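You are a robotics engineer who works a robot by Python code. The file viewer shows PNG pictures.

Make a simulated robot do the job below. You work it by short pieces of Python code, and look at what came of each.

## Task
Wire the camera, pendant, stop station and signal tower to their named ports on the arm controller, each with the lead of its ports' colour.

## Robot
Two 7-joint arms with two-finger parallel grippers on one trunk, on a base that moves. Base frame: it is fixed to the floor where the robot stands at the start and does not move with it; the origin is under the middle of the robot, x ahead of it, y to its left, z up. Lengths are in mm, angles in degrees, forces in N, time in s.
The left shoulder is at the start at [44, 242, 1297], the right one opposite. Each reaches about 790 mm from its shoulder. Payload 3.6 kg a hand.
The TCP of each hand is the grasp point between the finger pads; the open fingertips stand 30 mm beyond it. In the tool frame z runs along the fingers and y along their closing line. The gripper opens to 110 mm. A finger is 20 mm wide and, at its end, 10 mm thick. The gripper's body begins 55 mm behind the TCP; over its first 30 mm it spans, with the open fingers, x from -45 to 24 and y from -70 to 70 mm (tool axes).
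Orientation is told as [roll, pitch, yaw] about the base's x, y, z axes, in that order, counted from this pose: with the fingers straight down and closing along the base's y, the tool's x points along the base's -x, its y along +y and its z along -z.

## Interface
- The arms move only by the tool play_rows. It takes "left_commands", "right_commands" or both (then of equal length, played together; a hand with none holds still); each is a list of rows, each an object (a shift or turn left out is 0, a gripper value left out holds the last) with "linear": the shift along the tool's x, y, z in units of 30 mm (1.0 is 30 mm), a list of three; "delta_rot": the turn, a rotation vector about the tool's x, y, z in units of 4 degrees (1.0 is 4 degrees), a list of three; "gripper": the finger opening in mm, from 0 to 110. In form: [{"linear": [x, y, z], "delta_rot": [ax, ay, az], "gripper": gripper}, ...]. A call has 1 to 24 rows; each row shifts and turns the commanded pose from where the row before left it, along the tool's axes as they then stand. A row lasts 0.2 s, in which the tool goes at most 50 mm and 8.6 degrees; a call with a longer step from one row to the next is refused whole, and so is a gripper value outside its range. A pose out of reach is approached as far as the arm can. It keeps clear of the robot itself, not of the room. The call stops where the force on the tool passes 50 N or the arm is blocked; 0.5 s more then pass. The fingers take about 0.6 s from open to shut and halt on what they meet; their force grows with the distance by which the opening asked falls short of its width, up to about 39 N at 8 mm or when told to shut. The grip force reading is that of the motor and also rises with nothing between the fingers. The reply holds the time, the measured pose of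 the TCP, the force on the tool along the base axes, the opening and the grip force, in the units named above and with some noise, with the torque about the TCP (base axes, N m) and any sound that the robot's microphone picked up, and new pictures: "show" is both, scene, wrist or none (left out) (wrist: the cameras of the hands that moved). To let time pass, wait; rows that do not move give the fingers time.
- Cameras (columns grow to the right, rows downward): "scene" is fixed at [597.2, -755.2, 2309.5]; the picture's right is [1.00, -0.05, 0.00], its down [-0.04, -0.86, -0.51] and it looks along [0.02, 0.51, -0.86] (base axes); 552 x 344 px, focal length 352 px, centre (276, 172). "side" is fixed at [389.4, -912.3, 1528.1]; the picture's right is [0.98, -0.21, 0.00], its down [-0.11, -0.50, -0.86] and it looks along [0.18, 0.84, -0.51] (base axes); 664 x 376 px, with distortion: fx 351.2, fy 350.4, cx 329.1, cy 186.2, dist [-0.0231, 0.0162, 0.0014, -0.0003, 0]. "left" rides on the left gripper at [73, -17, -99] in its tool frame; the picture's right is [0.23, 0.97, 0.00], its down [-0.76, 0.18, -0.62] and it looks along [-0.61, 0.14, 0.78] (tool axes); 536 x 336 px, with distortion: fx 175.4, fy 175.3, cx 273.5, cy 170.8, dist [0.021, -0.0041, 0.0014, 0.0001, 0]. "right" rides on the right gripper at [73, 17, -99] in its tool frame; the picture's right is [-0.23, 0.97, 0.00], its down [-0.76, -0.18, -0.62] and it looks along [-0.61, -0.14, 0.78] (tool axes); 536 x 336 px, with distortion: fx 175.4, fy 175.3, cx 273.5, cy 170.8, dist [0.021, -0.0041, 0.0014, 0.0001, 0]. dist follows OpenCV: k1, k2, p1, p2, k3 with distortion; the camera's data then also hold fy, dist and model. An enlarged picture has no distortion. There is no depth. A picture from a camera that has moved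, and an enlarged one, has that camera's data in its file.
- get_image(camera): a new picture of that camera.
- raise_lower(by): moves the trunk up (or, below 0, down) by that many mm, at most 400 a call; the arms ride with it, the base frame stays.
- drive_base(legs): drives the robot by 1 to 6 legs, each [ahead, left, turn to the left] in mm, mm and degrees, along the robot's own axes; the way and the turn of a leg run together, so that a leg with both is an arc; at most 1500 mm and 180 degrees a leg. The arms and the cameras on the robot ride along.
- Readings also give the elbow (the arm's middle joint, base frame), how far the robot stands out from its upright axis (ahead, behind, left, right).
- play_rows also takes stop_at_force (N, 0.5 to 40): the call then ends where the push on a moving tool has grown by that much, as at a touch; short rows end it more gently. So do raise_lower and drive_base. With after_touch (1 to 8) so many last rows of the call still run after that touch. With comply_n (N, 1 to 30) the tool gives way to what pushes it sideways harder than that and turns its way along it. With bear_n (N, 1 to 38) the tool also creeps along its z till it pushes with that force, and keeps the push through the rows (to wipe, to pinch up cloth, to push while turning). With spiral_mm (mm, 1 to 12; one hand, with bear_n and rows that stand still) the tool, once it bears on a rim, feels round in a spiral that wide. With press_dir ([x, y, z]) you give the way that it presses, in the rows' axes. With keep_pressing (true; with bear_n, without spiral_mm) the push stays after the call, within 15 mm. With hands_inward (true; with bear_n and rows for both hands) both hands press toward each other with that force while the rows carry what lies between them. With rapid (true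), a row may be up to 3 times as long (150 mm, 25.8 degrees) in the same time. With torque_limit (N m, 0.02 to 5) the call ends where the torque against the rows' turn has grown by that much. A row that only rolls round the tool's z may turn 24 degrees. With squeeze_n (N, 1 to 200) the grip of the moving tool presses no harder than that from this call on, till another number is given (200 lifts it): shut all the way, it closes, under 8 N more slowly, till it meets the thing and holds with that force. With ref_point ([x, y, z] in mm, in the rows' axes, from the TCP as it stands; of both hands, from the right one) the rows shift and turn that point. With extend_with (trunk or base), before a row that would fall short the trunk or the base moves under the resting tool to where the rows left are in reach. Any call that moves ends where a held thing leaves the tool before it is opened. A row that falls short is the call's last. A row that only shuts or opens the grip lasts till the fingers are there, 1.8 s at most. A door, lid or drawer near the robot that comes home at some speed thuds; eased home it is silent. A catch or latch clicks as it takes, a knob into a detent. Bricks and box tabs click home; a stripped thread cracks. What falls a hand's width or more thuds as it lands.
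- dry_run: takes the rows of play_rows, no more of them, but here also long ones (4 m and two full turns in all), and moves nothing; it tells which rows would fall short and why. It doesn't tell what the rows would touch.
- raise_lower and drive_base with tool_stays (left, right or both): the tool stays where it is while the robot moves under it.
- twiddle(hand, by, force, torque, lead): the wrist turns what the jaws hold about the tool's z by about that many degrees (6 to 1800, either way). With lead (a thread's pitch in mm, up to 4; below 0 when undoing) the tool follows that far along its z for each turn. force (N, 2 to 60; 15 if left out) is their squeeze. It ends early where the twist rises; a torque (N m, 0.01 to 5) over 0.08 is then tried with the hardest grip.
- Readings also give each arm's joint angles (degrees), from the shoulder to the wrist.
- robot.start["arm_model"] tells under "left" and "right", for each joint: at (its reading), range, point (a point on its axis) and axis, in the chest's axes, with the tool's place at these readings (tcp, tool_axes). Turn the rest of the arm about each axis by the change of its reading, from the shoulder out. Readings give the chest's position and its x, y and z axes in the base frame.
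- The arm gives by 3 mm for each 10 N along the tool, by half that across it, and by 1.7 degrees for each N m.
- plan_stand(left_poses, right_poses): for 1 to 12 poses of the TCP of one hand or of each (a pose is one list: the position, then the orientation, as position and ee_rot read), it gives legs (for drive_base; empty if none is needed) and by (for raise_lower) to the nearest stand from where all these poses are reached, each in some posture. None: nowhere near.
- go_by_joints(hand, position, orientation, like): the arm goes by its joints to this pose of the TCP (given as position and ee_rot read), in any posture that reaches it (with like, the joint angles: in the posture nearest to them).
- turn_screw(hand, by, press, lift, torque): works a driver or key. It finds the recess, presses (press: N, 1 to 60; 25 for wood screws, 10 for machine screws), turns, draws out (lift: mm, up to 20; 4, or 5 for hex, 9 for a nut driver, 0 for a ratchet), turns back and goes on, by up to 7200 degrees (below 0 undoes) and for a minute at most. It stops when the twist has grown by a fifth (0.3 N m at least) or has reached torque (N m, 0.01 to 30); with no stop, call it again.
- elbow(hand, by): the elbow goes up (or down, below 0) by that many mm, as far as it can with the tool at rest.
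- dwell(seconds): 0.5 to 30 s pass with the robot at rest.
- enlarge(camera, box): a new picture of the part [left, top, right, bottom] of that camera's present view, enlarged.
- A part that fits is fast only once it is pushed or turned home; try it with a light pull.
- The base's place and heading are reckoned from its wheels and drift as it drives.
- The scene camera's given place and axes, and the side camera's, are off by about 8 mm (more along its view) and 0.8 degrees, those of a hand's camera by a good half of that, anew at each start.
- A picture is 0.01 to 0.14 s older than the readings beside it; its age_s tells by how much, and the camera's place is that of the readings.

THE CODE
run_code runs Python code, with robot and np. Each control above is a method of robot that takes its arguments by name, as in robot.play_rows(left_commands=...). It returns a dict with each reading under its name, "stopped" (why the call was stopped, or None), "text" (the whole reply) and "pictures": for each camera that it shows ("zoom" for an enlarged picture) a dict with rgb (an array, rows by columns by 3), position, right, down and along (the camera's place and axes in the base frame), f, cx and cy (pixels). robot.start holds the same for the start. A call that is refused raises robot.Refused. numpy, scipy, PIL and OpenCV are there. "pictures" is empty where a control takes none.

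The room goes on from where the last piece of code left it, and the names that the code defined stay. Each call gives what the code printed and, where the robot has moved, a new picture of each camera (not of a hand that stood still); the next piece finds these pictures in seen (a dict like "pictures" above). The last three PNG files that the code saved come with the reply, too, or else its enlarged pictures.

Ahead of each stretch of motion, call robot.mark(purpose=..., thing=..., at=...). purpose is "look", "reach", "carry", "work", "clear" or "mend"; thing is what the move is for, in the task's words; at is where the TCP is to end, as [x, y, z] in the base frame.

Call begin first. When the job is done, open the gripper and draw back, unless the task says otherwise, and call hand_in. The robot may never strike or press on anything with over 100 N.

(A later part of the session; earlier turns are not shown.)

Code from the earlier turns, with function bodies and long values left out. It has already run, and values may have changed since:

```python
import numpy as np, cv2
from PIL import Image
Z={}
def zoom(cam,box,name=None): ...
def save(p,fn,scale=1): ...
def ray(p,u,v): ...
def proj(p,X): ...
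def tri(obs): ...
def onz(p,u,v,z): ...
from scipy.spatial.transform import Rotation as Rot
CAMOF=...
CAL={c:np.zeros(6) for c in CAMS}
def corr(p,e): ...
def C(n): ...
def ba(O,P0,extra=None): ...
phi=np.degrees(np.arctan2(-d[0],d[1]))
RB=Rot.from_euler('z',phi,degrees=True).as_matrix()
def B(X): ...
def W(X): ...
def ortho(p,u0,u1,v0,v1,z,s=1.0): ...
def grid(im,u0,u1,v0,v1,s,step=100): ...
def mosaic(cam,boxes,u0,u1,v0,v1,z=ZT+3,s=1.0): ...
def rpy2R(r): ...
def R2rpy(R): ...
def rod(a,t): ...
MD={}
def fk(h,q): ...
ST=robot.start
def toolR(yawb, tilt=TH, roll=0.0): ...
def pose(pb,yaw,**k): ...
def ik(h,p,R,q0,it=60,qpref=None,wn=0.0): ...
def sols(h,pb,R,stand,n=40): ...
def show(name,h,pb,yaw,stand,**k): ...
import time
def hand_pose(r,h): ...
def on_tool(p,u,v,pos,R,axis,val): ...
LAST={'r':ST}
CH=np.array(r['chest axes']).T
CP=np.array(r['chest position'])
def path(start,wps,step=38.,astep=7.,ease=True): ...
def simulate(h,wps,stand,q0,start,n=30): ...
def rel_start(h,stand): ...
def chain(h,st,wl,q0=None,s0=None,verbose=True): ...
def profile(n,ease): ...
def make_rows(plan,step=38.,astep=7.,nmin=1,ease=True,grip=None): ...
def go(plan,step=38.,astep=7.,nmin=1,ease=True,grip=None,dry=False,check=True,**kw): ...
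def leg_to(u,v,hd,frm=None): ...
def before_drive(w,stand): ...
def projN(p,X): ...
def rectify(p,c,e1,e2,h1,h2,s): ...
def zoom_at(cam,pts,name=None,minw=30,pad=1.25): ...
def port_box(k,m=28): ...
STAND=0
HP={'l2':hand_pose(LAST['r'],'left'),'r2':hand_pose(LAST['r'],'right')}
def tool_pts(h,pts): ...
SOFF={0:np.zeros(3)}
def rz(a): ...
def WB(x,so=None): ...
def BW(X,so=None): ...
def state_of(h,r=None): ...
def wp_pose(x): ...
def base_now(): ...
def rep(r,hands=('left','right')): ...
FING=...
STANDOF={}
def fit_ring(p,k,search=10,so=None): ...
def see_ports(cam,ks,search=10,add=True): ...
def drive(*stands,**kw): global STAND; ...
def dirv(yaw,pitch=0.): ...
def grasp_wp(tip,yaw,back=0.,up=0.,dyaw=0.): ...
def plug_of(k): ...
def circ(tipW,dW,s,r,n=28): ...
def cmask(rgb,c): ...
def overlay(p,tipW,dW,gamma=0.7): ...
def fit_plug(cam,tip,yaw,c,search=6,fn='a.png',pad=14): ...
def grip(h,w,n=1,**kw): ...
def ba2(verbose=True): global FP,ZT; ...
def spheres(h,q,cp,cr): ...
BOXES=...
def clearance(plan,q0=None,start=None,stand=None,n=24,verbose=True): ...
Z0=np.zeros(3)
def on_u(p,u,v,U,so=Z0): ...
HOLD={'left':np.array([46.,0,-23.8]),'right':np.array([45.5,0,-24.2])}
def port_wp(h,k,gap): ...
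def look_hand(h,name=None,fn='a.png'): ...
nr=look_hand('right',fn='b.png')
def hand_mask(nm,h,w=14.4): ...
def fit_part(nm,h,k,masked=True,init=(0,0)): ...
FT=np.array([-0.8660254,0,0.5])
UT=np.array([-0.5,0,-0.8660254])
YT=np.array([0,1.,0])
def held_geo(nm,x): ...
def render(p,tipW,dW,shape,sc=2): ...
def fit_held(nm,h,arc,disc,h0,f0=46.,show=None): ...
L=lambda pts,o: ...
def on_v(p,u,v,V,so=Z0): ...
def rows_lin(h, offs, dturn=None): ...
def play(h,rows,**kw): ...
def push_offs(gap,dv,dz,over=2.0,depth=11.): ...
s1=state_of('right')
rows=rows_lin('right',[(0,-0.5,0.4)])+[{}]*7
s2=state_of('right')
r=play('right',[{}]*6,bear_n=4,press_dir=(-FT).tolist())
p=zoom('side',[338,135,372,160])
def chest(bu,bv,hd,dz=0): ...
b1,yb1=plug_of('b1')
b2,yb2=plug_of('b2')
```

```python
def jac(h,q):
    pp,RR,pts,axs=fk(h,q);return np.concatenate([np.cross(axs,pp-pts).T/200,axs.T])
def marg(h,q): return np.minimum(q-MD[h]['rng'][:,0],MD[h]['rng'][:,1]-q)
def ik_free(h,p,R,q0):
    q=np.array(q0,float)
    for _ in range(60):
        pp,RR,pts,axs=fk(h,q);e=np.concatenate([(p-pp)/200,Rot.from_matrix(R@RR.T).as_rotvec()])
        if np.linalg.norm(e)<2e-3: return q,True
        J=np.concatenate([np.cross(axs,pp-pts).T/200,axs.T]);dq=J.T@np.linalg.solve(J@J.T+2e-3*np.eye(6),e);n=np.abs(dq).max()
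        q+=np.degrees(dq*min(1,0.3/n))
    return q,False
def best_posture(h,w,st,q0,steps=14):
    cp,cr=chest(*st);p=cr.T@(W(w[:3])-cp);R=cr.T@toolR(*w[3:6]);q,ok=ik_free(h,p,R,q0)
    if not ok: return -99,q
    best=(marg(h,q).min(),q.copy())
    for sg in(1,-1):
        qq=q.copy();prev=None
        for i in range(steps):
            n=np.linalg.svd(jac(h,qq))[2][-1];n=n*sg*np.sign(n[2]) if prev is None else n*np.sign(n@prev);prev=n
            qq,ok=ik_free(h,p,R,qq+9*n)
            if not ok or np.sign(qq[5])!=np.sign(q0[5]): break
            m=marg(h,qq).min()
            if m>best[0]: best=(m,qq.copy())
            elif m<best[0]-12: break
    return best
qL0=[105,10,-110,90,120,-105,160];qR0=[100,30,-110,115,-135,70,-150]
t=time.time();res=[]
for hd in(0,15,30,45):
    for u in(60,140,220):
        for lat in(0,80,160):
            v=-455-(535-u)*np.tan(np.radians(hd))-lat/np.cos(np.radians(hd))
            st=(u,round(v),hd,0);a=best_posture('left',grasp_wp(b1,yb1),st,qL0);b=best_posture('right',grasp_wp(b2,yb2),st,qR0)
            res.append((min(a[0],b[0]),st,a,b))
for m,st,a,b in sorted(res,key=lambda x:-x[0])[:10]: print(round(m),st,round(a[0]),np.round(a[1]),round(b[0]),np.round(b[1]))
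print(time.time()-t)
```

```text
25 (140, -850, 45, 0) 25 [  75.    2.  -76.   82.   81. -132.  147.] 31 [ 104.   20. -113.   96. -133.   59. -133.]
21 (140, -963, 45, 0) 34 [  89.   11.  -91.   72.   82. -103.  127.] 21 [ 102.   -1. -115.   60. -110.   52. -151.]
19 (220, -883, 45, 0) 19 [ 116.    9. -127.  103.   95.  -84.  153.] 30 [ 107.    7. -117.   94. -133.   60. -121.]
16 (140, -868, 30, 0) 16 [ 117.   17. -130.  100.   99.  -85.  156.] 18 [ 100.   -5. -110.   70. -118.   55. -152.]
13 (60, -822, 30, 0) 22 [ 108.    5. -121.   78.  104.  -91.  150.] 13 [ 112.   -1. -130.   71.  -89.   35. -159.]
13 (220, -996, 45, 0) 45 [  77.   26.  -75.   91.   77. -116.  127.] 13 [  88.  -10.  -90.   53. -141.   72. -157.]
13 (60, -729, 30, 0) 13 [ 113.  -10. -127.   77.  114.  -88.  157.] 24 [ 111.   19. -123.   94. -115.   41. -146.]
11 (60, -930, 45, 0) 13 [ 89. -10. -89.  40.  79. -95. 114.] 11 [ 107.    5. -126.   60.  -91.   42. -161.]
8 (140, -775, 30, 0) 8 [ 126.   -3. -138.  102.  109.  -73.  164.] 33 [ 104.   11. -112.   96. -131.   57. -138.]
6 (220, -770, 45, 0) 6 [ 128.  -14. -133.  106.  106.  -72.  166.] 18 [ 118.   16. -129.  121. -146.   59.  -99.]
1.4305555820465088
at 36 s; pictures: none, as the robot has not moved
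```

```python
SC=(150,-850,43)
RDY={'left':(510,-500,1045,68,30,0),'right':(650,-640,1080,55,30,0)}
def back_wp(h,d):
    s=state_of(h);p=s[:3]-d*0.5*dirv(s[3])+[0,0,0.866*d];return (p[0],p[1],p[2],s[3],30,0)
planR={'right':[back_wp('right',50),before_drive(RDY['right'],SC)]};print(planR)
q=clearance(planR)
q=clearance({'left':[(835,648,922,0,30,0)]},q0=q)
q=clearance({'left':[(810,648,965,0,30,0),(760,540,1050,5,30,0),before_drive(RDY['left'],SC)]},q0=q)
print('at blue')
q=clearance({'left':[grasp_wp(b1,yb1,back=45),grasp_wp(b1,yb1)]},q0=q,stand=SC)
q=clearance({'left':[(530,-445,915,75,30,0),(470,-300,960,60,30,0)],'right':[(620,-590,1050,62,30,0),grasp_wp(b2,yb2,back=50)]},q0=q,stand=SC)
q=clearance({'right':[grasp_wp(b2,yb2)]},q0=q,stand=SC)
SD=(228,200,8)
CAR={'left':(690,470,1125,0,30,0),'right':(700,270,1125,0,30,0)}
def moved(w,frm,to):
    d=Rot.from_euler('z',to[2]-frm[2],degrees=True).apply([w[0]-frm[0],w[1]-frm[1],0]);return (to[0]+d[0],to[1]+d[1],w[2],w[3]+to[2]-frm[2],w[4],w[5])
print({h:np.round(moved(CAR[h],SD,SC)) for h in CAR})
q=clearance({'left':[moved(CAR['left'],SD,SC)],'right':[(565,-475,950,68,30,0),moved(CAR['right'],SD,SC)]},q0=q,stand=SC)
print('at ports')
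q=clearance({'left':[(760,495,965,0,30,0),port_wp('left','dB',20)],'right':[(755,315,965,0,30,0),port_wp('right','cB',20)]},q0=q,stand=SD)
q=clearance({'left':[port_wp('left','dB',-11)],'right':[port_wp('right','cB',-11)]},q0=q,stand=SD)
```

```text
{'right': [(np.float64(808.3763871445623), np.float64(251.18015219448048), np.float64(965.3), np.float64(0.40260374694271345), 30, 0), (np.float64(757.4622338790866), np.float64(-9.198395893945246), 1080, np.float64(17.90049485673741), 30, 0)]}
ok True margin {'right': 15} {'arms': (282, 0.04), 'l-wall': (40, 0.0), 'l-cam': (44, 0.0), 'l-lens': (55, 0.0), 'r-ctl': (11, 0.0)} {'right': [139, 48, -115, 121, -115, 77, -141]}
ok True margin {'left': 33} {'arms': (367, 1.0), 'l-wall': (40, 0.0), 'l-pend': (57, 1.0), 'l-cam': (9, 1.0), 'l-lens': (20, 1.0)} {'left': [107, 57, -112, 69, 111, -53, 20]}
ok True margin {'left': 26} {'arms': (76, 1.0), 'l-wall': (34, 0.25), 'l-pend': (57, 0.0), 'l-cam': (9, 0.0), 'l-lens': (20, 0.0)} {'left': [137, 3, -116, 99, 122, -90, 142]}
at blue
ok True margin {'left': 18} {'arms': (59, 0.42), 'l-bench': (61, 1.0)} {'left': [116, -3, -129, 88, 103, -80, 148]}
ok True margin {'left': 18, 'right': 23} {'arms': (31, 0.42), 'l-bench': (61, 0.0)} {'left': [123, 28, -125, 97, 95, -72, 111], 'right': [113, 20, -115, 103, -129, 60, -130]}
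ok True margin {'right': 31} {'arms': (95, 0.42), 'r-bench': (61, 1.0)} {'right': [107, 16, -116, 94, -130, 56, -130]}
{'left': array([ 374., -364., 1125.,   35.,   30.,    0.]), 'right': array([ 496., -522., 1125.,   35.,   30.,    0.])}
ok True margin {'left': 22, 'right': 30} {'arms': (86, 1.0), 'r-bench': (61, 0.0)} {'left': [147, 50, -116, 121, 118, -82, 84], 'right': [140, 9, -104, 103, -112, 96, -110]}
at ports
ok True margin {'left': 22, 'right': 19} {'arms': (61, 1.0), 'l-wall': (-3, 0.33), 'l-pend': (41, 1.0), 'r-ctl': (41, 1.0)} {'left': [115, 41, -120, 99, 85, -58, 76], 'right': [112, -4, -117, 77, -125, 77, -106]}
ok True margin {'left': 27, 'right': 18} {'arms': (61, 0.0), 'l-wall': (29, 0.0), 'l-pend': (10, 1.0), 'r-ctl': (10, 1.0)} {'left': [113, 37, -119, 90, 90, -56, 70], 'right': [110, -5, -117, 68, -123, 75, -113]}
at 36 s; pictures: none, as the robot has not moved
```

```python
def release_and_go(h,wps,w=34,wend=None,**kw):
    rows,n=make_rows({h:wps},**kw);rows=rows[h+'_commands']
    if wend is not None and len(rows)>5: rows[5]['gripper']=wend
    d=robot.dry_run(**{h+'_commands':rows[:24]})
    if any('short' in k for k in d if k!='text'): print(d['text']);return None
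    rows=[{'gripper':w}]+rows
    for i in range(0,len(rows),24):
        r=robot.play_rows(**{h+'_commands':rows[i:i+24]})
        if r['stopped']: break
    rep(r,[h]);return r
robot.mark(purpose='clear',thing='green plug in the controller',at=WB(planR['right'][-1][:3]).round().tolist())
r=release_and_go('right',planR['right'],w=34)
nl=look_hand('left',fn='a.png')
cd,uvd,_=fit_part(nl,'left','dG',init=(2.4,0))
pos,R=hand_pose(LAST['r'],'left');t=np.array([46.5,-0.4,-21.8]);print('left',state_of('left'),'port minus tip',cd-BW(pos+R@(t[0]*FT+t[1]*YT+t[2]*UT)))
p=zoom('side',[300,95,380,165]);save(p,'b.png',2)
```

```text
t 39.4 stopped: None
  right [ 755.2   -9.2 1081.8   17.6   29.7    0.2] F [-0.7 -0.5 -0.1] w 34.0 gf 0.1 
      q [139, 48, -115, 121, -114, 78, -141] elb [ 548. -300. 1275.]
  base [232.  124.9   5.9] chest [ 297.  131. 1146.] out [645.0, 317.0, 578.0, 528.0]
dG n 69 free [0.06 0.69 0.3 ] on mapped face [0.   0.69 0.32] rms 0.085
left [799.28 644.04 923.3    0.15  30.    -0.26] port minus tip [23.24  2.62 -1.  ]
at 39 s; pictures: scene, right, side, a.png, b.png
```

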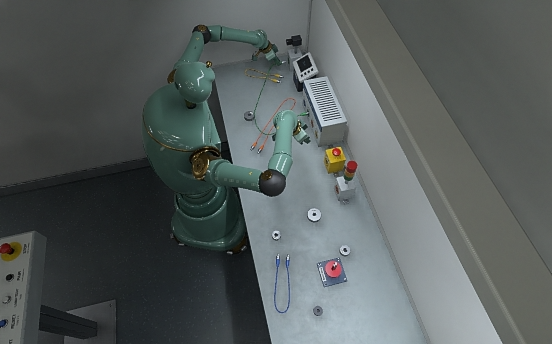

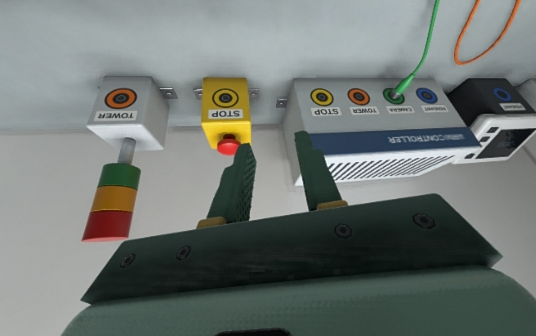

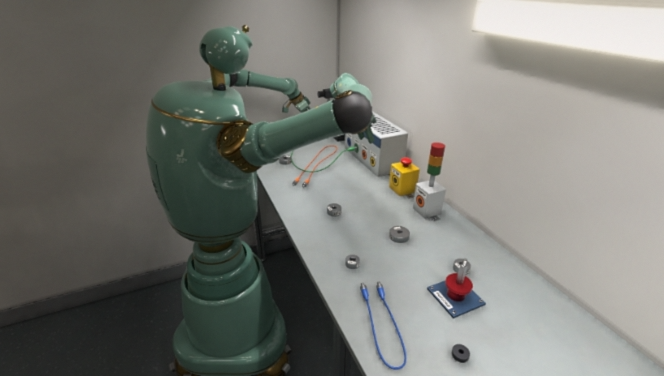

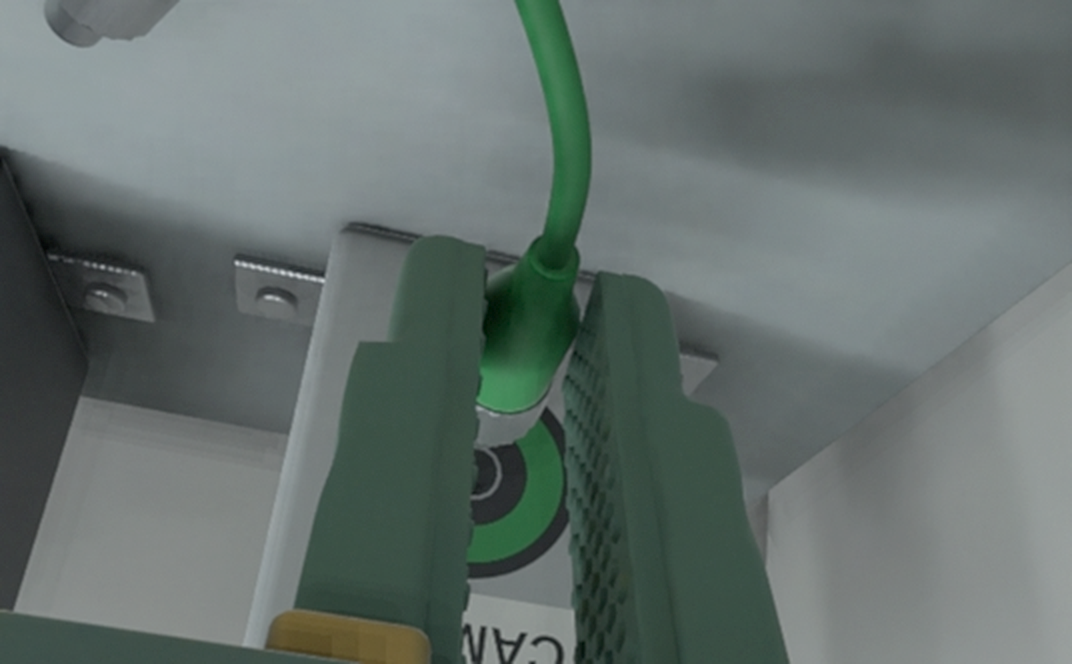

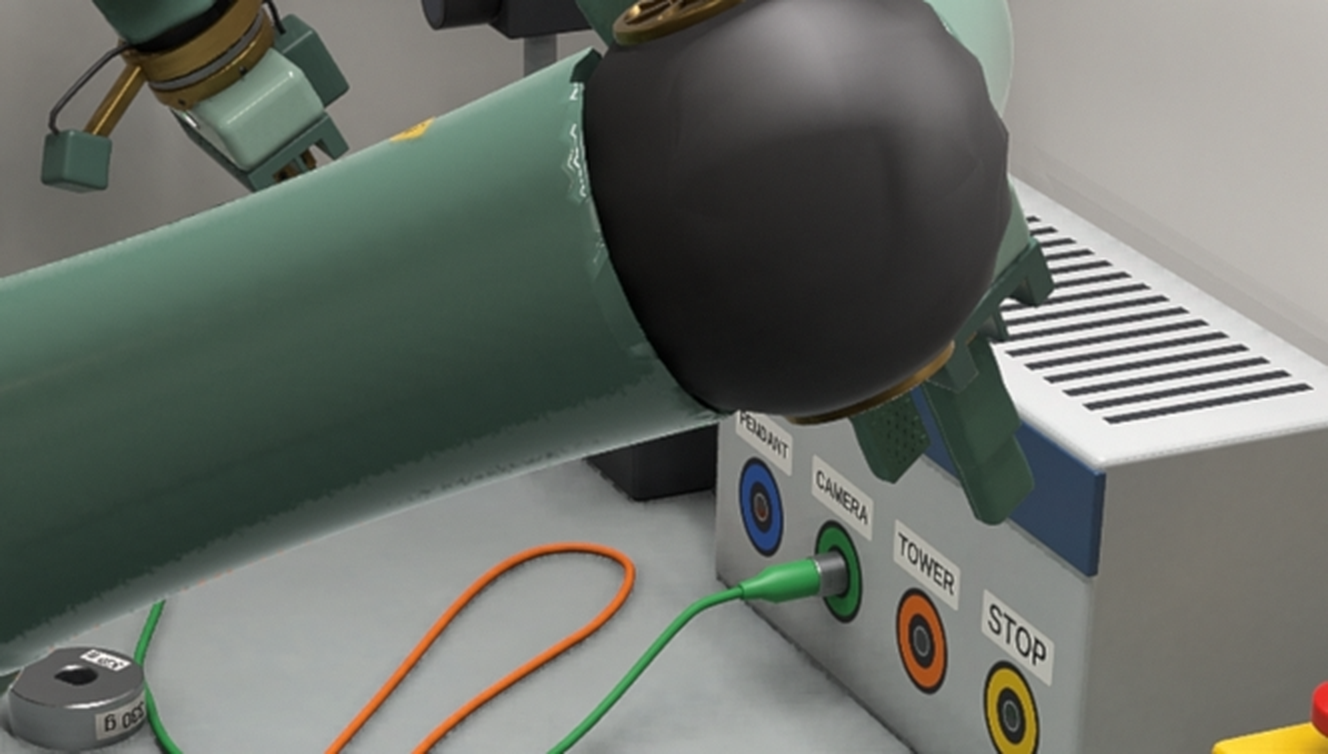

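```python
def insert(h,gap,dv,dz):
    s0=state_of(h)
    r=play(h,rows_lin(h,push_offs(gap,dv,dz)),stop_at_force=18)
    d=state_of(h)[0]-s0[0]-gap;print('depth',round(d,1),r[h+'_moment'])
    if d<3.5: print('NOT IN');return False
    r=play(h,[{}]*7,bear_n=23,press_dir=FT.tolist())
    print('depth',round(state_of(h)[0]-s0[0]-gap,1),r[h+'_moment']);return 'snap' in r['text']
def pull_test(h):
    s=state_of(h);r=play(h,[{}]*6,bear_n=3,press_dir=(-FT).tolist());print('moved',state_of(h)-s);return r
robot.mark(purpose='work',thing='green lead into the camera',at=WB([834,647,922]).round().tolist())
ok=insert('left',23.2,2.8,-0.7);print(ok)
if ok: r=pull_test('left')
nl=look_hand('left',fn='a.png')
```

```text
t 41.8 stopped: stopped in row 9 (left hand): the force on the tool changed by as much as was asked; the commanded pose now lies on the row's line, as far along as the tool got
  left [817.1 648.6 920.7  -0.2  28.8  -0.3] F [-7.9 -0.1  0.1] w 14.3 gf 39.1 
      q [108, 60, -112, 73, 110, -55, 22] elb [ 443.  650. 1150.]
  base [232.1 124.9   5.9] chest [ 297.  130. 1146.] out [663.0, 317.0, 566.0, 527.0]
  >> stopped in row 9 (left hand): the force on the tool changed by as much as was asked; the commanded pose now lies on the row's line, as far along as the tool got
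depth -5.3 [-0.11, 0.2, 0.01]
NOT IN
False
at 42 s; pictures: scene, left, side, a.png
```

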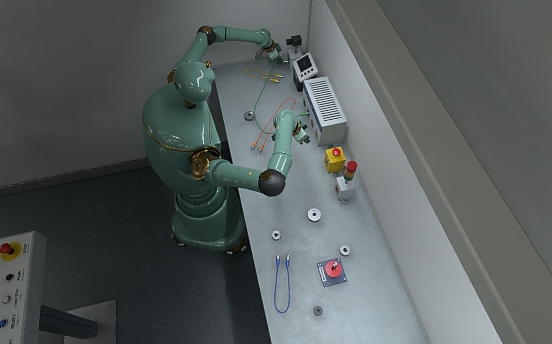

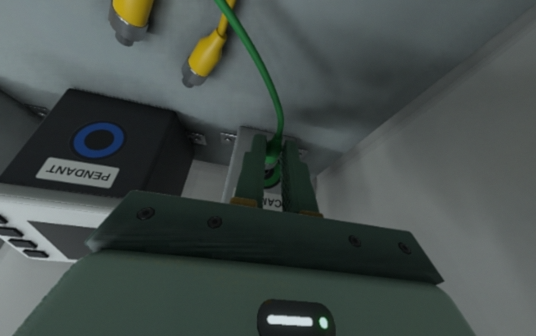

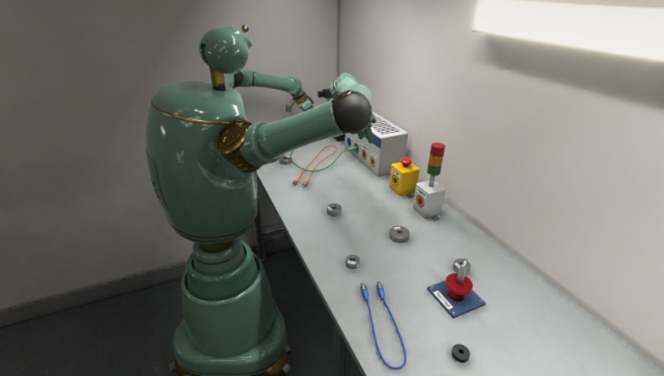

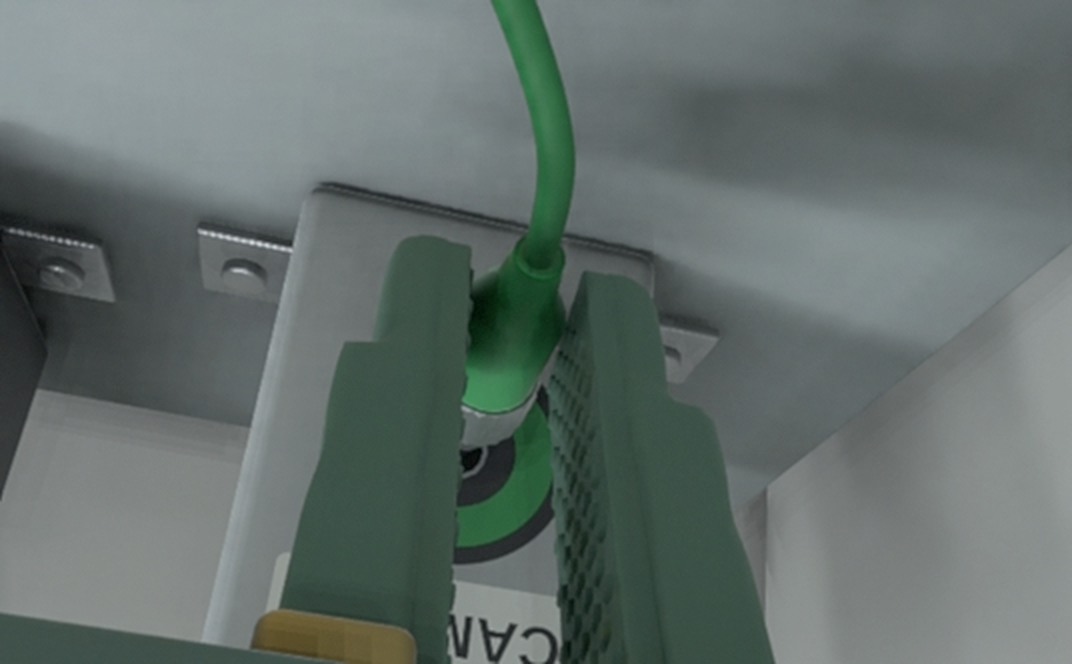

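```python
def show_fit(nm,h,k,t,init=(0,0),fn='a.png'):
    c,uv,pts=fit_part(nm,h,k,init=init);pos,R=HP[nm];tip=pos+R@(t[0]*FT+t[1]*YT+t[2]*UT)
    print(h,'port minus tip',c-BW(tip))
    im=overlay(C(nm),tip,R@FT)
    for _,u,v in pts: cv2.circle(im,(int(u*2),int(v*2)),1,(255,255,0),-1)
    if fn: save(im[180:620,330:770],fn,2)
    return c-BW(tip)
e=show_fit(nl,'left','dG',[51,-0.1,-23.2],init=(1.5,0))
print(state_of('left',robot.dwell(seconds=0.5)) if False else '')
for i in range(3):
    p=robot.get_image(camera='left');print({k:v for k,v in p.items() if k in('left_position','left_ee_rot','left_force')}, p['pictures']['left']['position'])
```

```text
dG n 43 free [ 0.04  0.19 -0.92] on mapped face [ 0.    0.18 -0.9 ] rms 0.055
left port minus tip [ 1.36 -2.37  2.85]

{} [567.5 756.9 971.5]
{} [567.5 756.9 971.5]
{} [567.5 756.9 971.5]
at 42 s; pictures: a.png
```

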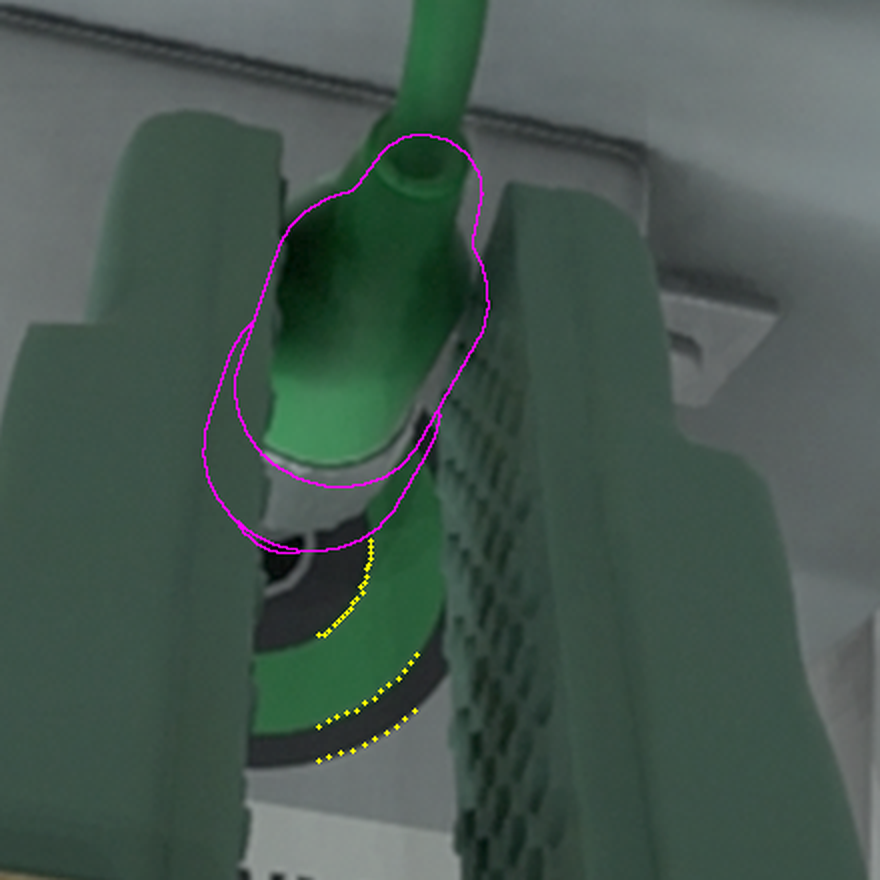

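```python
MOUNT={}
for h,sg in(('left',-1),('right',1)):
    t=np.array([73,17*sg,-99.]);al=np.array([0,0,-5.])-t;al/=np.linalg.norm(al);ri=np.cross(al,[0,0,1.]);ri/=np.linalg.norm(ri);dn=np.cross(al,ri)
    MOUNT[h]=(t,np.array([ri,dn,al]).T);print(h,ri,dn,al)
def tool_of(p,h):
    t,M=MOUNT[h];Rc=np.array([p['right'],p['down'],p['along']]).T;U,_,Vt=np.linalg.svd(Rc);R=U@Vt@M.T;return np.array(p['position'])-R@t,R
for n in list(HP):
    a=tool_of(Z[n],CAMOF[n]);print(n,HP[n][1].T@(a[0]-HP[n][0]),np.degrees(Rot.from_matrix(HP[n][1].T@a[1]).as_rotvec()));HP[n]=a
FING+=[('pl_left',14.2,1,-1,226+236,231),('pl_left',14.2,1,1,412+236,272),('pl_left',14.2,-1,1,352+236,456),('pl_right',14.4,1,1,999-364,253),('pl_right',14.4,1,-1,817-364,295)]
ba2()
a=fit_held('pl_left','left',L([(213,487),(240,500),(270,504),(300,495),(322,478),(333,458)],236),L([(299,247),(383,253),(342,287),(315,273),(368,278),(316,215)],236),-23.8,f0=50)
b=fit_held('pl_right','right',L([(876,465),(890,490),(915,504),(945,509),(980,502),(1012,484)],-364),L([(830,248),(922,238),(875,282),(890,202),(845,273),(908,267)],-364),-23.,f0=46.5)
e=show_fit(nl,'left','dG',a[0],init=(0,-1))
e=show_fit(nr,'right','cG',b[0],fn='b.png')
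```

```text
left [ 0.23  0.97 -0.  ] [-0.76  0.18 -0.62] [-0.61  0.14  0.78]
right [-0.23  0.97  0.  ] [-0.76 -0.18 -0.62] [-0.61 -0.14  0.78]
l2 [ 0.54  1.56 -0.78] [-0.03 -0.05  0.02]
r2 [ 1.47 -1.31  1.54] [0.03 0.09 0.  ]
f_left [ 0.54  1.56 -0.78] [-0.03 -0.05  0.02]
f_right [ 1.47 -1.31  1.54] [0.03 0.09 0.  ]
l1 [-0.08  0.88 -0.68] [0.16 0.   0.14]
r1 [0.2  0.1  1.67] [-0.    0.03  0.03]
hand_56 [-0.35  2.29 -0.24] [ 0.02 -0.09 -0.11]
hand_57 [-0.66 -0.12  0.51] [ 0.03 -0.04  0.07]
pl_left [-0.35  2.29 -0.24] [ 0.02 -0.09 -0.11]
pl_right [-0.66 -0.12  0.51] [ 0.03 -0.04  0.07]
hand_60 [0.47 2.56 0.84] [ 0.06 -0.02  0.08]
hand_61 [0.52 0.41 0.72] [-0.16  0.03 -0.07]
rms 0.38 table 849.7 +- 0.4 port z 900.0 fp [ 0.8   9.68 29.23]
stand 1 [ 1.7  -4.83 -0.2 ] +- [0.85 1.   0.12]
left [ 0.09 -1.84 -1.31  0.02  0.01 -0.07] +- [0.31 0.4  0.49 0.1  0.11 0.08]
right [-0.57 -2.31  4.87  0.28 -0.08  0.57] +- [0.28 0.4  0.5  0.1  0.11 0.08]
cB [869.27 321.03 899.97]; cG [869.04 250.99 899.98]; cO [868.87 180.99 899.97]; cY [868.7  111.06 899.94]; dG [870.18 645.61 900.  ]; dB [869.88 496.35 899.95]; dY [868.23 -53.81 899.97]; dO [ 867.86 -203.87  899.92]; 
outliers []
left fit [ 50.64  -0.53 -23.74  -1.22   0.58   7.6    3.3 ] tip in hand [ 50.63  -1.17 -23.44] rms 0.49
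right fit [ 45.56  -0.05 -23.04  -0.71   0.44   7.69   3.46] tip in hand [ 45.55  -0.42 -22.81] rms 0.54
dG n 51 free [-0.06  0.55 -1.  ] on mapped face [ 0.    0.55 -1.03] rms 0.048
left port minus tip [ 2.94 -0.54  3.7 ]
cG n 64 free [-0.12 -1.15 -0.86] on mapped face [ 0.   -1.16 -0.9 ] rms 0.074
right port minus tip [24.47 -0.34 -2.27]
at 42 s; pictures: a.png, b.png
```

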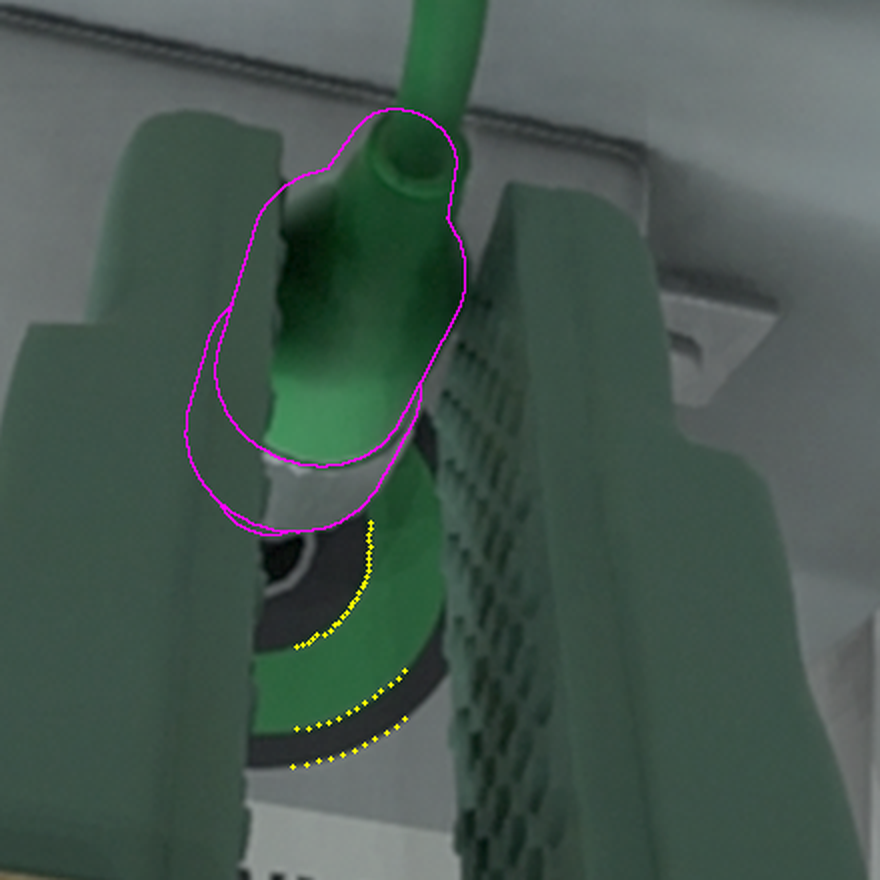

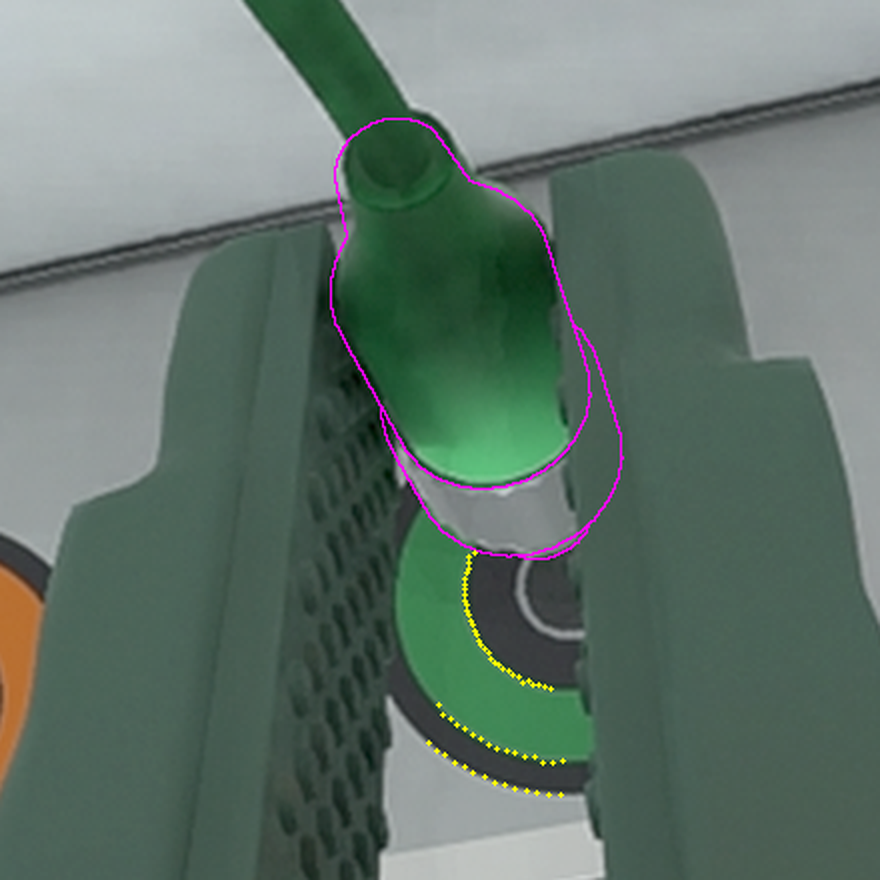

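```python
def look_hand(h,name=None,fn=None):
    nm=name or 'hand_%d'%len(Z)
    box={'left':[222,108,322,208],'right':[226,108,326,208]}[h]
    p=zoom(h,box,nm);CAMOF[nm]=h;STANDOF[nm]=STAND;HP[nm]=tool_of(p,h)
    if fn:
        im=np.array(Image.fromarray(p['rgb']).resize((1072,664),Image.LANCZOS)).astype(float);save((255*(im/255)**0.7),fn)
    return nm
HOLD['left']=np.array([51.5,-1.1,-23.8])
print(show_fit('hand_60','left','dG',HOLD['left'],fn=None,init=(1.5,0)))
robot.mark(purpose='mend',thing='green lead into the camera',at=WB([815,647,924]).round().tolist())
r=play('left',rows_lin('left',[(-3,0,0.3),(-4,-0.3,1.4),(-4,-0.3,1.4)]))
nl=look_hand('left');e=show_fit(nl,'left','dG',HOLD['left'])
```

```text
dG n 60 free [0.01 1.04 0.16] on mapped face [0.   1.04 0.16] rms 0.08
left port minus tip [19.35  2.19  1.61]
[19.35  2.19  1.61]
t 43.3 stopped: None
  left [815.3 645.8 921.2   0.5  30.    0. ] F [ 0.6  0.7 -0.2] w 14.3 gf 38.8 
      q [108, 61, -112, 75, 107, -54, 24] elb [ 438.  648. 1156.]
  base [232.5 123.3   6. ] chest [ 299.  129. 1146.] out [662.0, 317.0, 569.0, 527.0]
dG n 46 free [-0.04  1.68 -0.38] on mapped face [ 0.    1.69 -0.4 ] rms 0.056
left port minus tip [ 5.37 -0.2   1.33]
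at 43 s; pictures: scene, side, a.png
```

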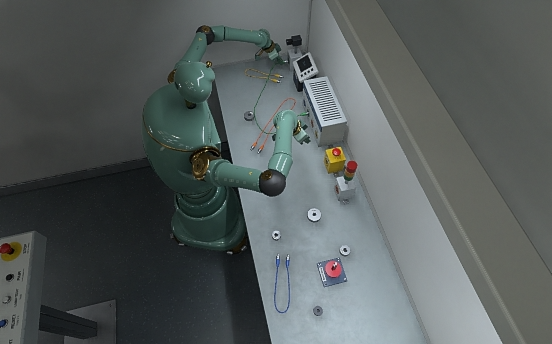

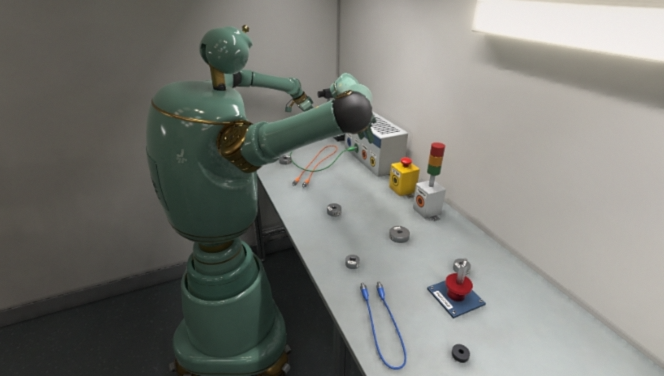

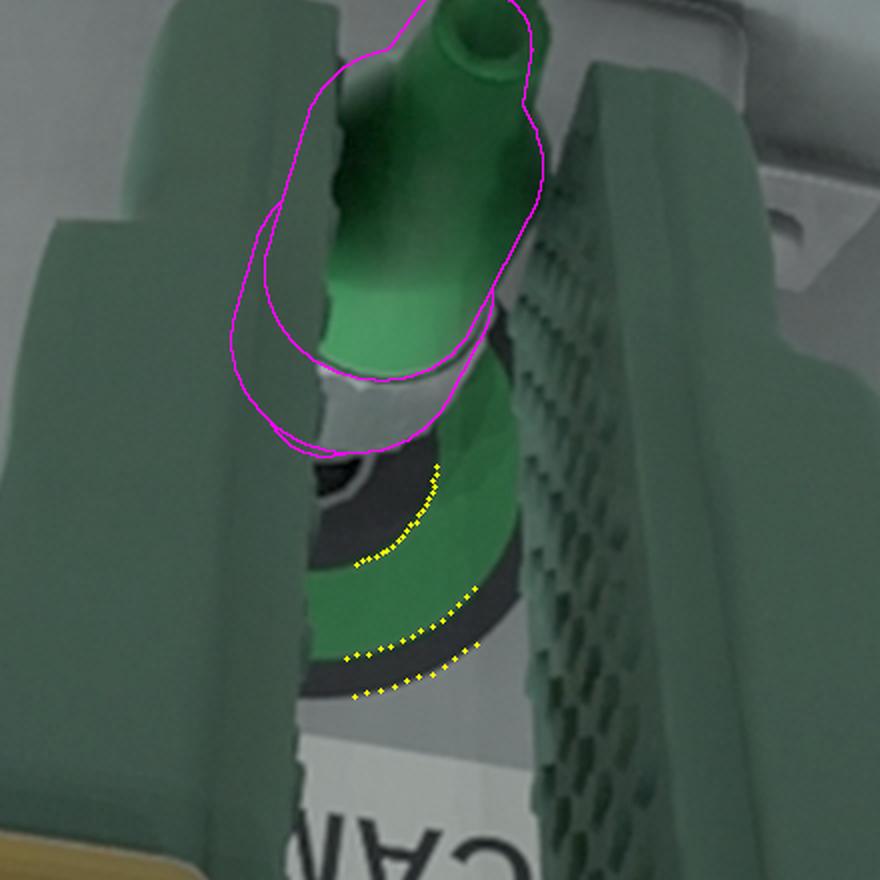

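```python
def push_offs(gap,dv,dz,over=2.0,depth=11.):
    if gap<8: offs=[(0.3*gap,dv,dz)];g0=0.3*gap
    else:
        n1=max(2,int(np.ceil((gap-4)/5)));offs=[((gap-4)*(i+1)/n1,dv*min(1,(i+1)/(n1-1)),dz*min(1,(i+1)/(n1-1))) for i in range(n1)];g0=gap-4
    tot=gap+depth+over-g0;n2=int(np.ceil(tot/2.4));return offs+[(g0+tot*(i+1)/n2,dv,dz) for i in range(n2)]
robot.mark(purpose='work',thing='green lead into the camera',at=WB([830,647,922]).round().tolist())
ok=insert('left',3.0,-0.2,0.9);print(ok)
if ok: r=pull_test('left')
nl=look_hand('left',fn='a.png')
```

```text
t 45.4 stopped: None
  left [827.8 646.  924.5   0.1  29.7  -0.1] F [-10.5  -2.7   2. ] w 14.3 gf 39.4 
      q [107, 58, -111, 71, 110, -55, 21] elb [ 452.  639. 1149.]
  base [232.4 123.3   6. ] chest [ 297.  130. 1146.] out [673.0, 317.0, 561.0, 528.0]
  >> heard: snap
depth 9.5 [-0.06, 0.19, -0.14]
t 46.9 stopped: None
  left [827.6 646.7 923.5  -0.   28.9  -0.2] F [-23.6  -4.7   2.4] w 14.3 gf 38.9 
      q [107, 57, -110, 69, 111, -56, 20] elb [ 452.  640. 1152.]
  base [232.4 123.3   6. ] chest [ 294.  129. 1146.] out [674.0, 317.0, 558.0, 528.0]
depth 9.3 [-0.23, 0.5, -0.2]
False
at 47 s; pictures: scene, left, side, a.png
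```

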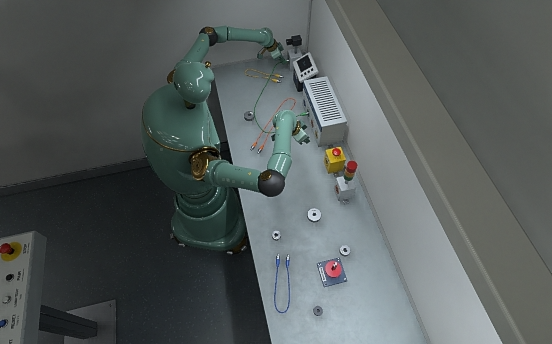

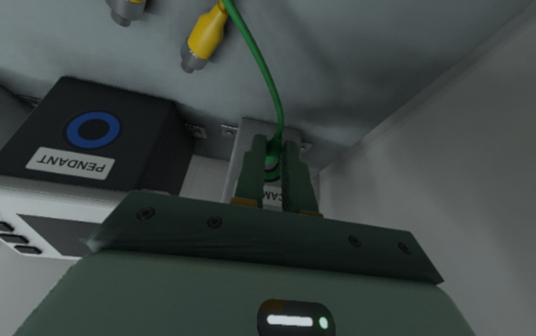

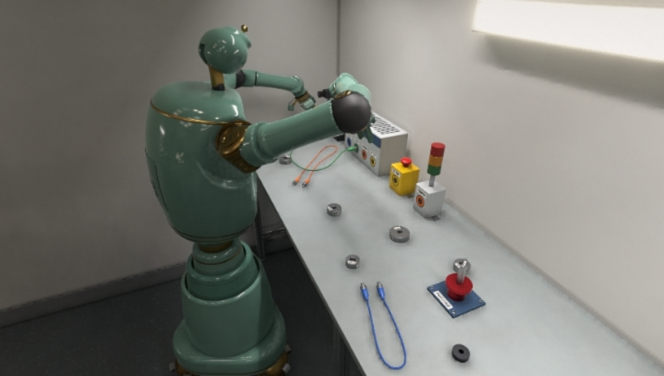

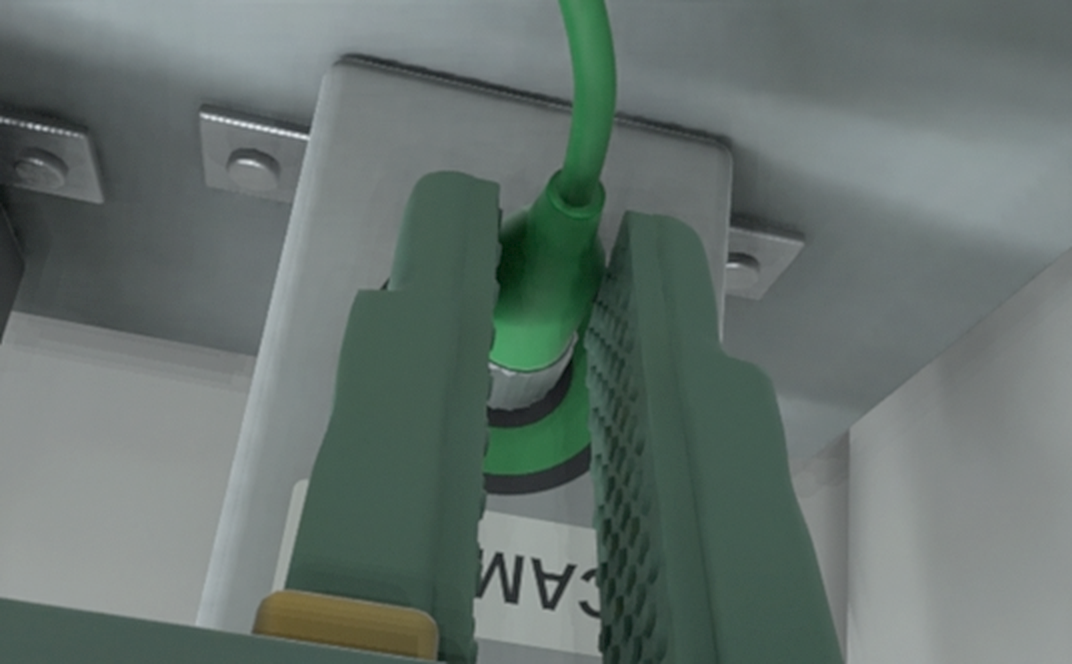

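```python
def insert(h,gap,dv,dz,over=2.5):
    s0=state_of(h)
    r=play(h,rows_lin(h,push_offs(gap,dv,dz,over=over)),stop_at_force=18)
    d=state_of(h)[0]-s0[0]-gap;print('depth',round(d,1),r[h+'_moment'])
    if 'snap' in r['text']: return True
    if d<3.5: print('NOT IN');return False
    r=play(h,[{}]*7,bear_n=23,press_dir=FT.tolist())
    print('depth',round(state_of(h)[0]-s0[0]-gap,1),r[h+'_moment']);return 'snap' in r['text']
r=pull_test('left')
held=B(r['left_force'])[0]>1.5 and state_of('left')[0]>825.5
print(held)
if held:
    wps=[back_wp('left',50),(765,540,1050,5,30,0),before_drive(RDY['left'],SC)]
    robot.mark(purpose='clear',thing='green plug in the camera',at=WB(wps[-1][:3]).round().tolist())
    r=release_and_go('left',wps,w=32)
    p=zoom('side',[270,90,380,190]);save(p,'a.png',2)
    p=zoom('scene',[235,50,345,165]);save(p,'b.png',2)
```

```text
t 48.4 stopped: None
  left [827.  644.5 922.6   0.3  30.5  -0.1] F [ 7.8  0.5 -2.1] w 14.3 gf 39.3 
      q [107, 59, -111, 72, 108, -54, 22] elb [ 445.  644. 1152.]
  base [232.5 123.3   6. ] chest [ 299.  130. 1145.] out [674.0, 317.0, 564.0, 527.0]
moved [-0.65 -2.21 -0.9   0.35  1.6   0.09]
True
t 53.1 stopped: None
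  left [ 730.3  189.2 1046.9   31.    29.7    0.2] F [ 0.6  0.7 -0.1] w 32.1 gf 0.0 
      q [136, 4, -115, 100, 123, -92, 142] elb [ 553.  392. 1315.]
  base [232.5 123.3   6. ] chest [ 298.  130. 1145.] out [536.0, 317.0, 308.0, 528.0]
at 53 s; pictures: scene, left, side, a.png, b.png
```

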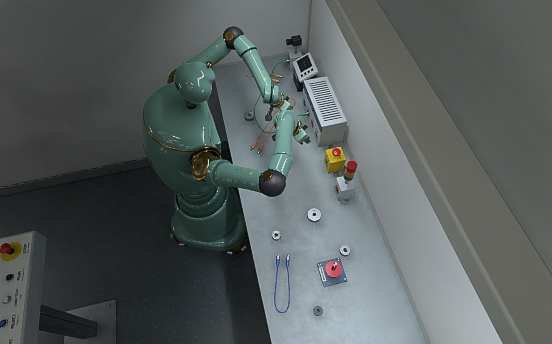

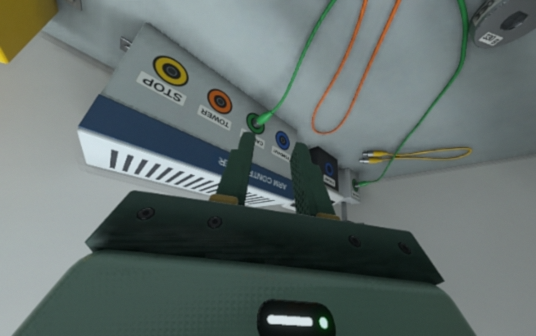

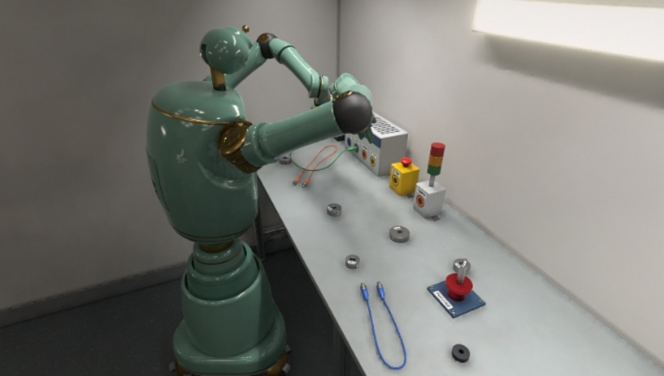

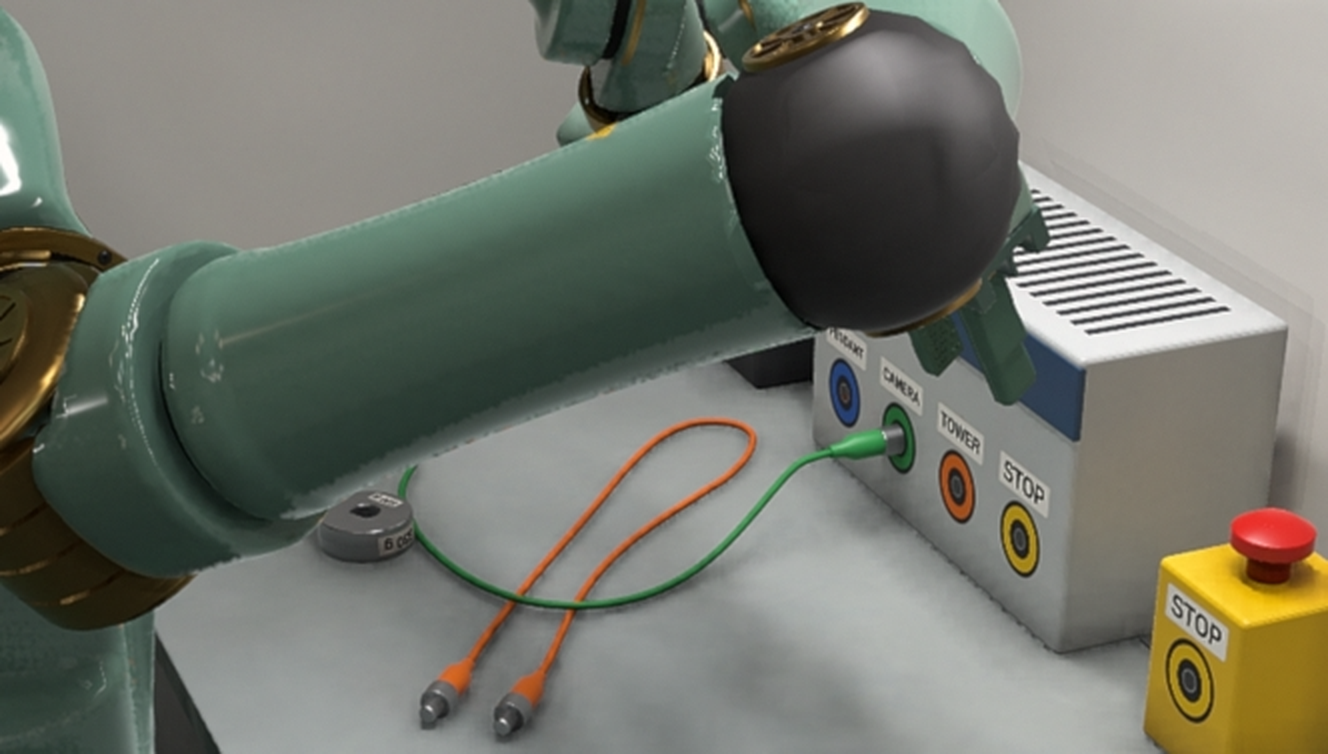

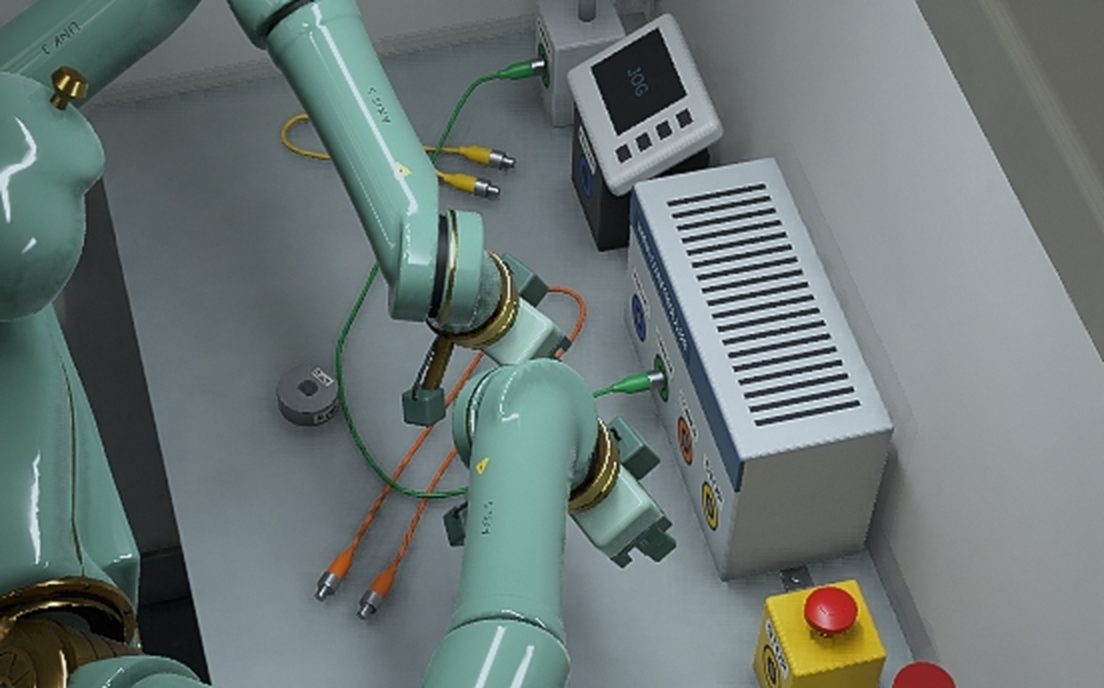

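```python
def drive_check(stands,frm=None,q=None,n=25):
    b=base_now() if frm is None else np.array(frm,float);best={};umin=1e9;umax=-1e9
    q=q or {h:LAST['r'][h+'_joint angles'] for h in MD}
    for s in stands:
        leg=leg_to(*s,frm=b);x=b.copy()
        for i in range(n):
            x[:2]+=(rz(x[2]+leg[2]/n/2)@[leg[0]/n,leg[1]/n,0])[:2];x[2]+=leg[2]/n;umin=min(umin,x[0]);umax=max(umax,x[0])
            Rz=RB@rz(x[2]+SOFF[STAND][2]);cp=WB([x[0],x[1],0])+Rz@(CP*[1,0,1]);cr=Rz@CH
            for h in MD:
                S=spheres(h,q[h],cp,cr)
                for k,(lo,hi) in BOXES.items():
                    d=(np.linalg.norm(S[:,:3]-np.clip(S[:,:3],lo,hi),axis=1)-S[:,3]).min();kk=h[0]+'-'+k
                    best[kk]=min(best.get(kk,1e9),d)
        b=np.array(s,float)
    print('base u',round(umin),round(umax),{k:round(v) for k,v in best.items() if v<100})
drive_check([SC])
sc=corr(ST['pictures']['scene'],CAL['scene'])
print('pedestal post',BW(onz(sc,90,322,0),Z0),[BW(onz(sc,45,235,z),Z0) for z in(800,900,1000)])
robot.mark(purpose='reach',thing='blue lead',at=WB(grasp_wp(b1,yb1)[:3]).round().tolist())
r=drive(SC)
```

```text
base u 106 217 {}
pedestal post [-610.   -283.99    0.  ] [array([-452.86,  -55.55,  800.  ]), array([-393.99, -108.64,  900.  ]), array([-335.11, -161.72, 1000.  ])]
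legs [[-486.8, -866.6, 37.05]]
t 60.3 stopped: None
  left [ 504.4 -517.3 1047.    66.4   29.7    0.2] F [ 0.9 -0.5  0.1] w 32.1 gf 0.1 
      q [136, 4, -115, 100, 123, -92, 142] elb [ 242. -452. 1317.]
  right [ 639.9 -662.1 1082.7   53.2   29.7    0.2] F [-0.8 -0.6  0.4] w 34.0 gf 0.1 
      q [140, 48, -115, 121, -114, 78, -141] elb [  641. -1019.  1275.]
  base [ 136.  -857.3   41.7] chest [ 187. -814. 1145.] out [536.0, 328.0, 308.0, 528.0]
at 60 s; pictures: scene, right, left, side
```

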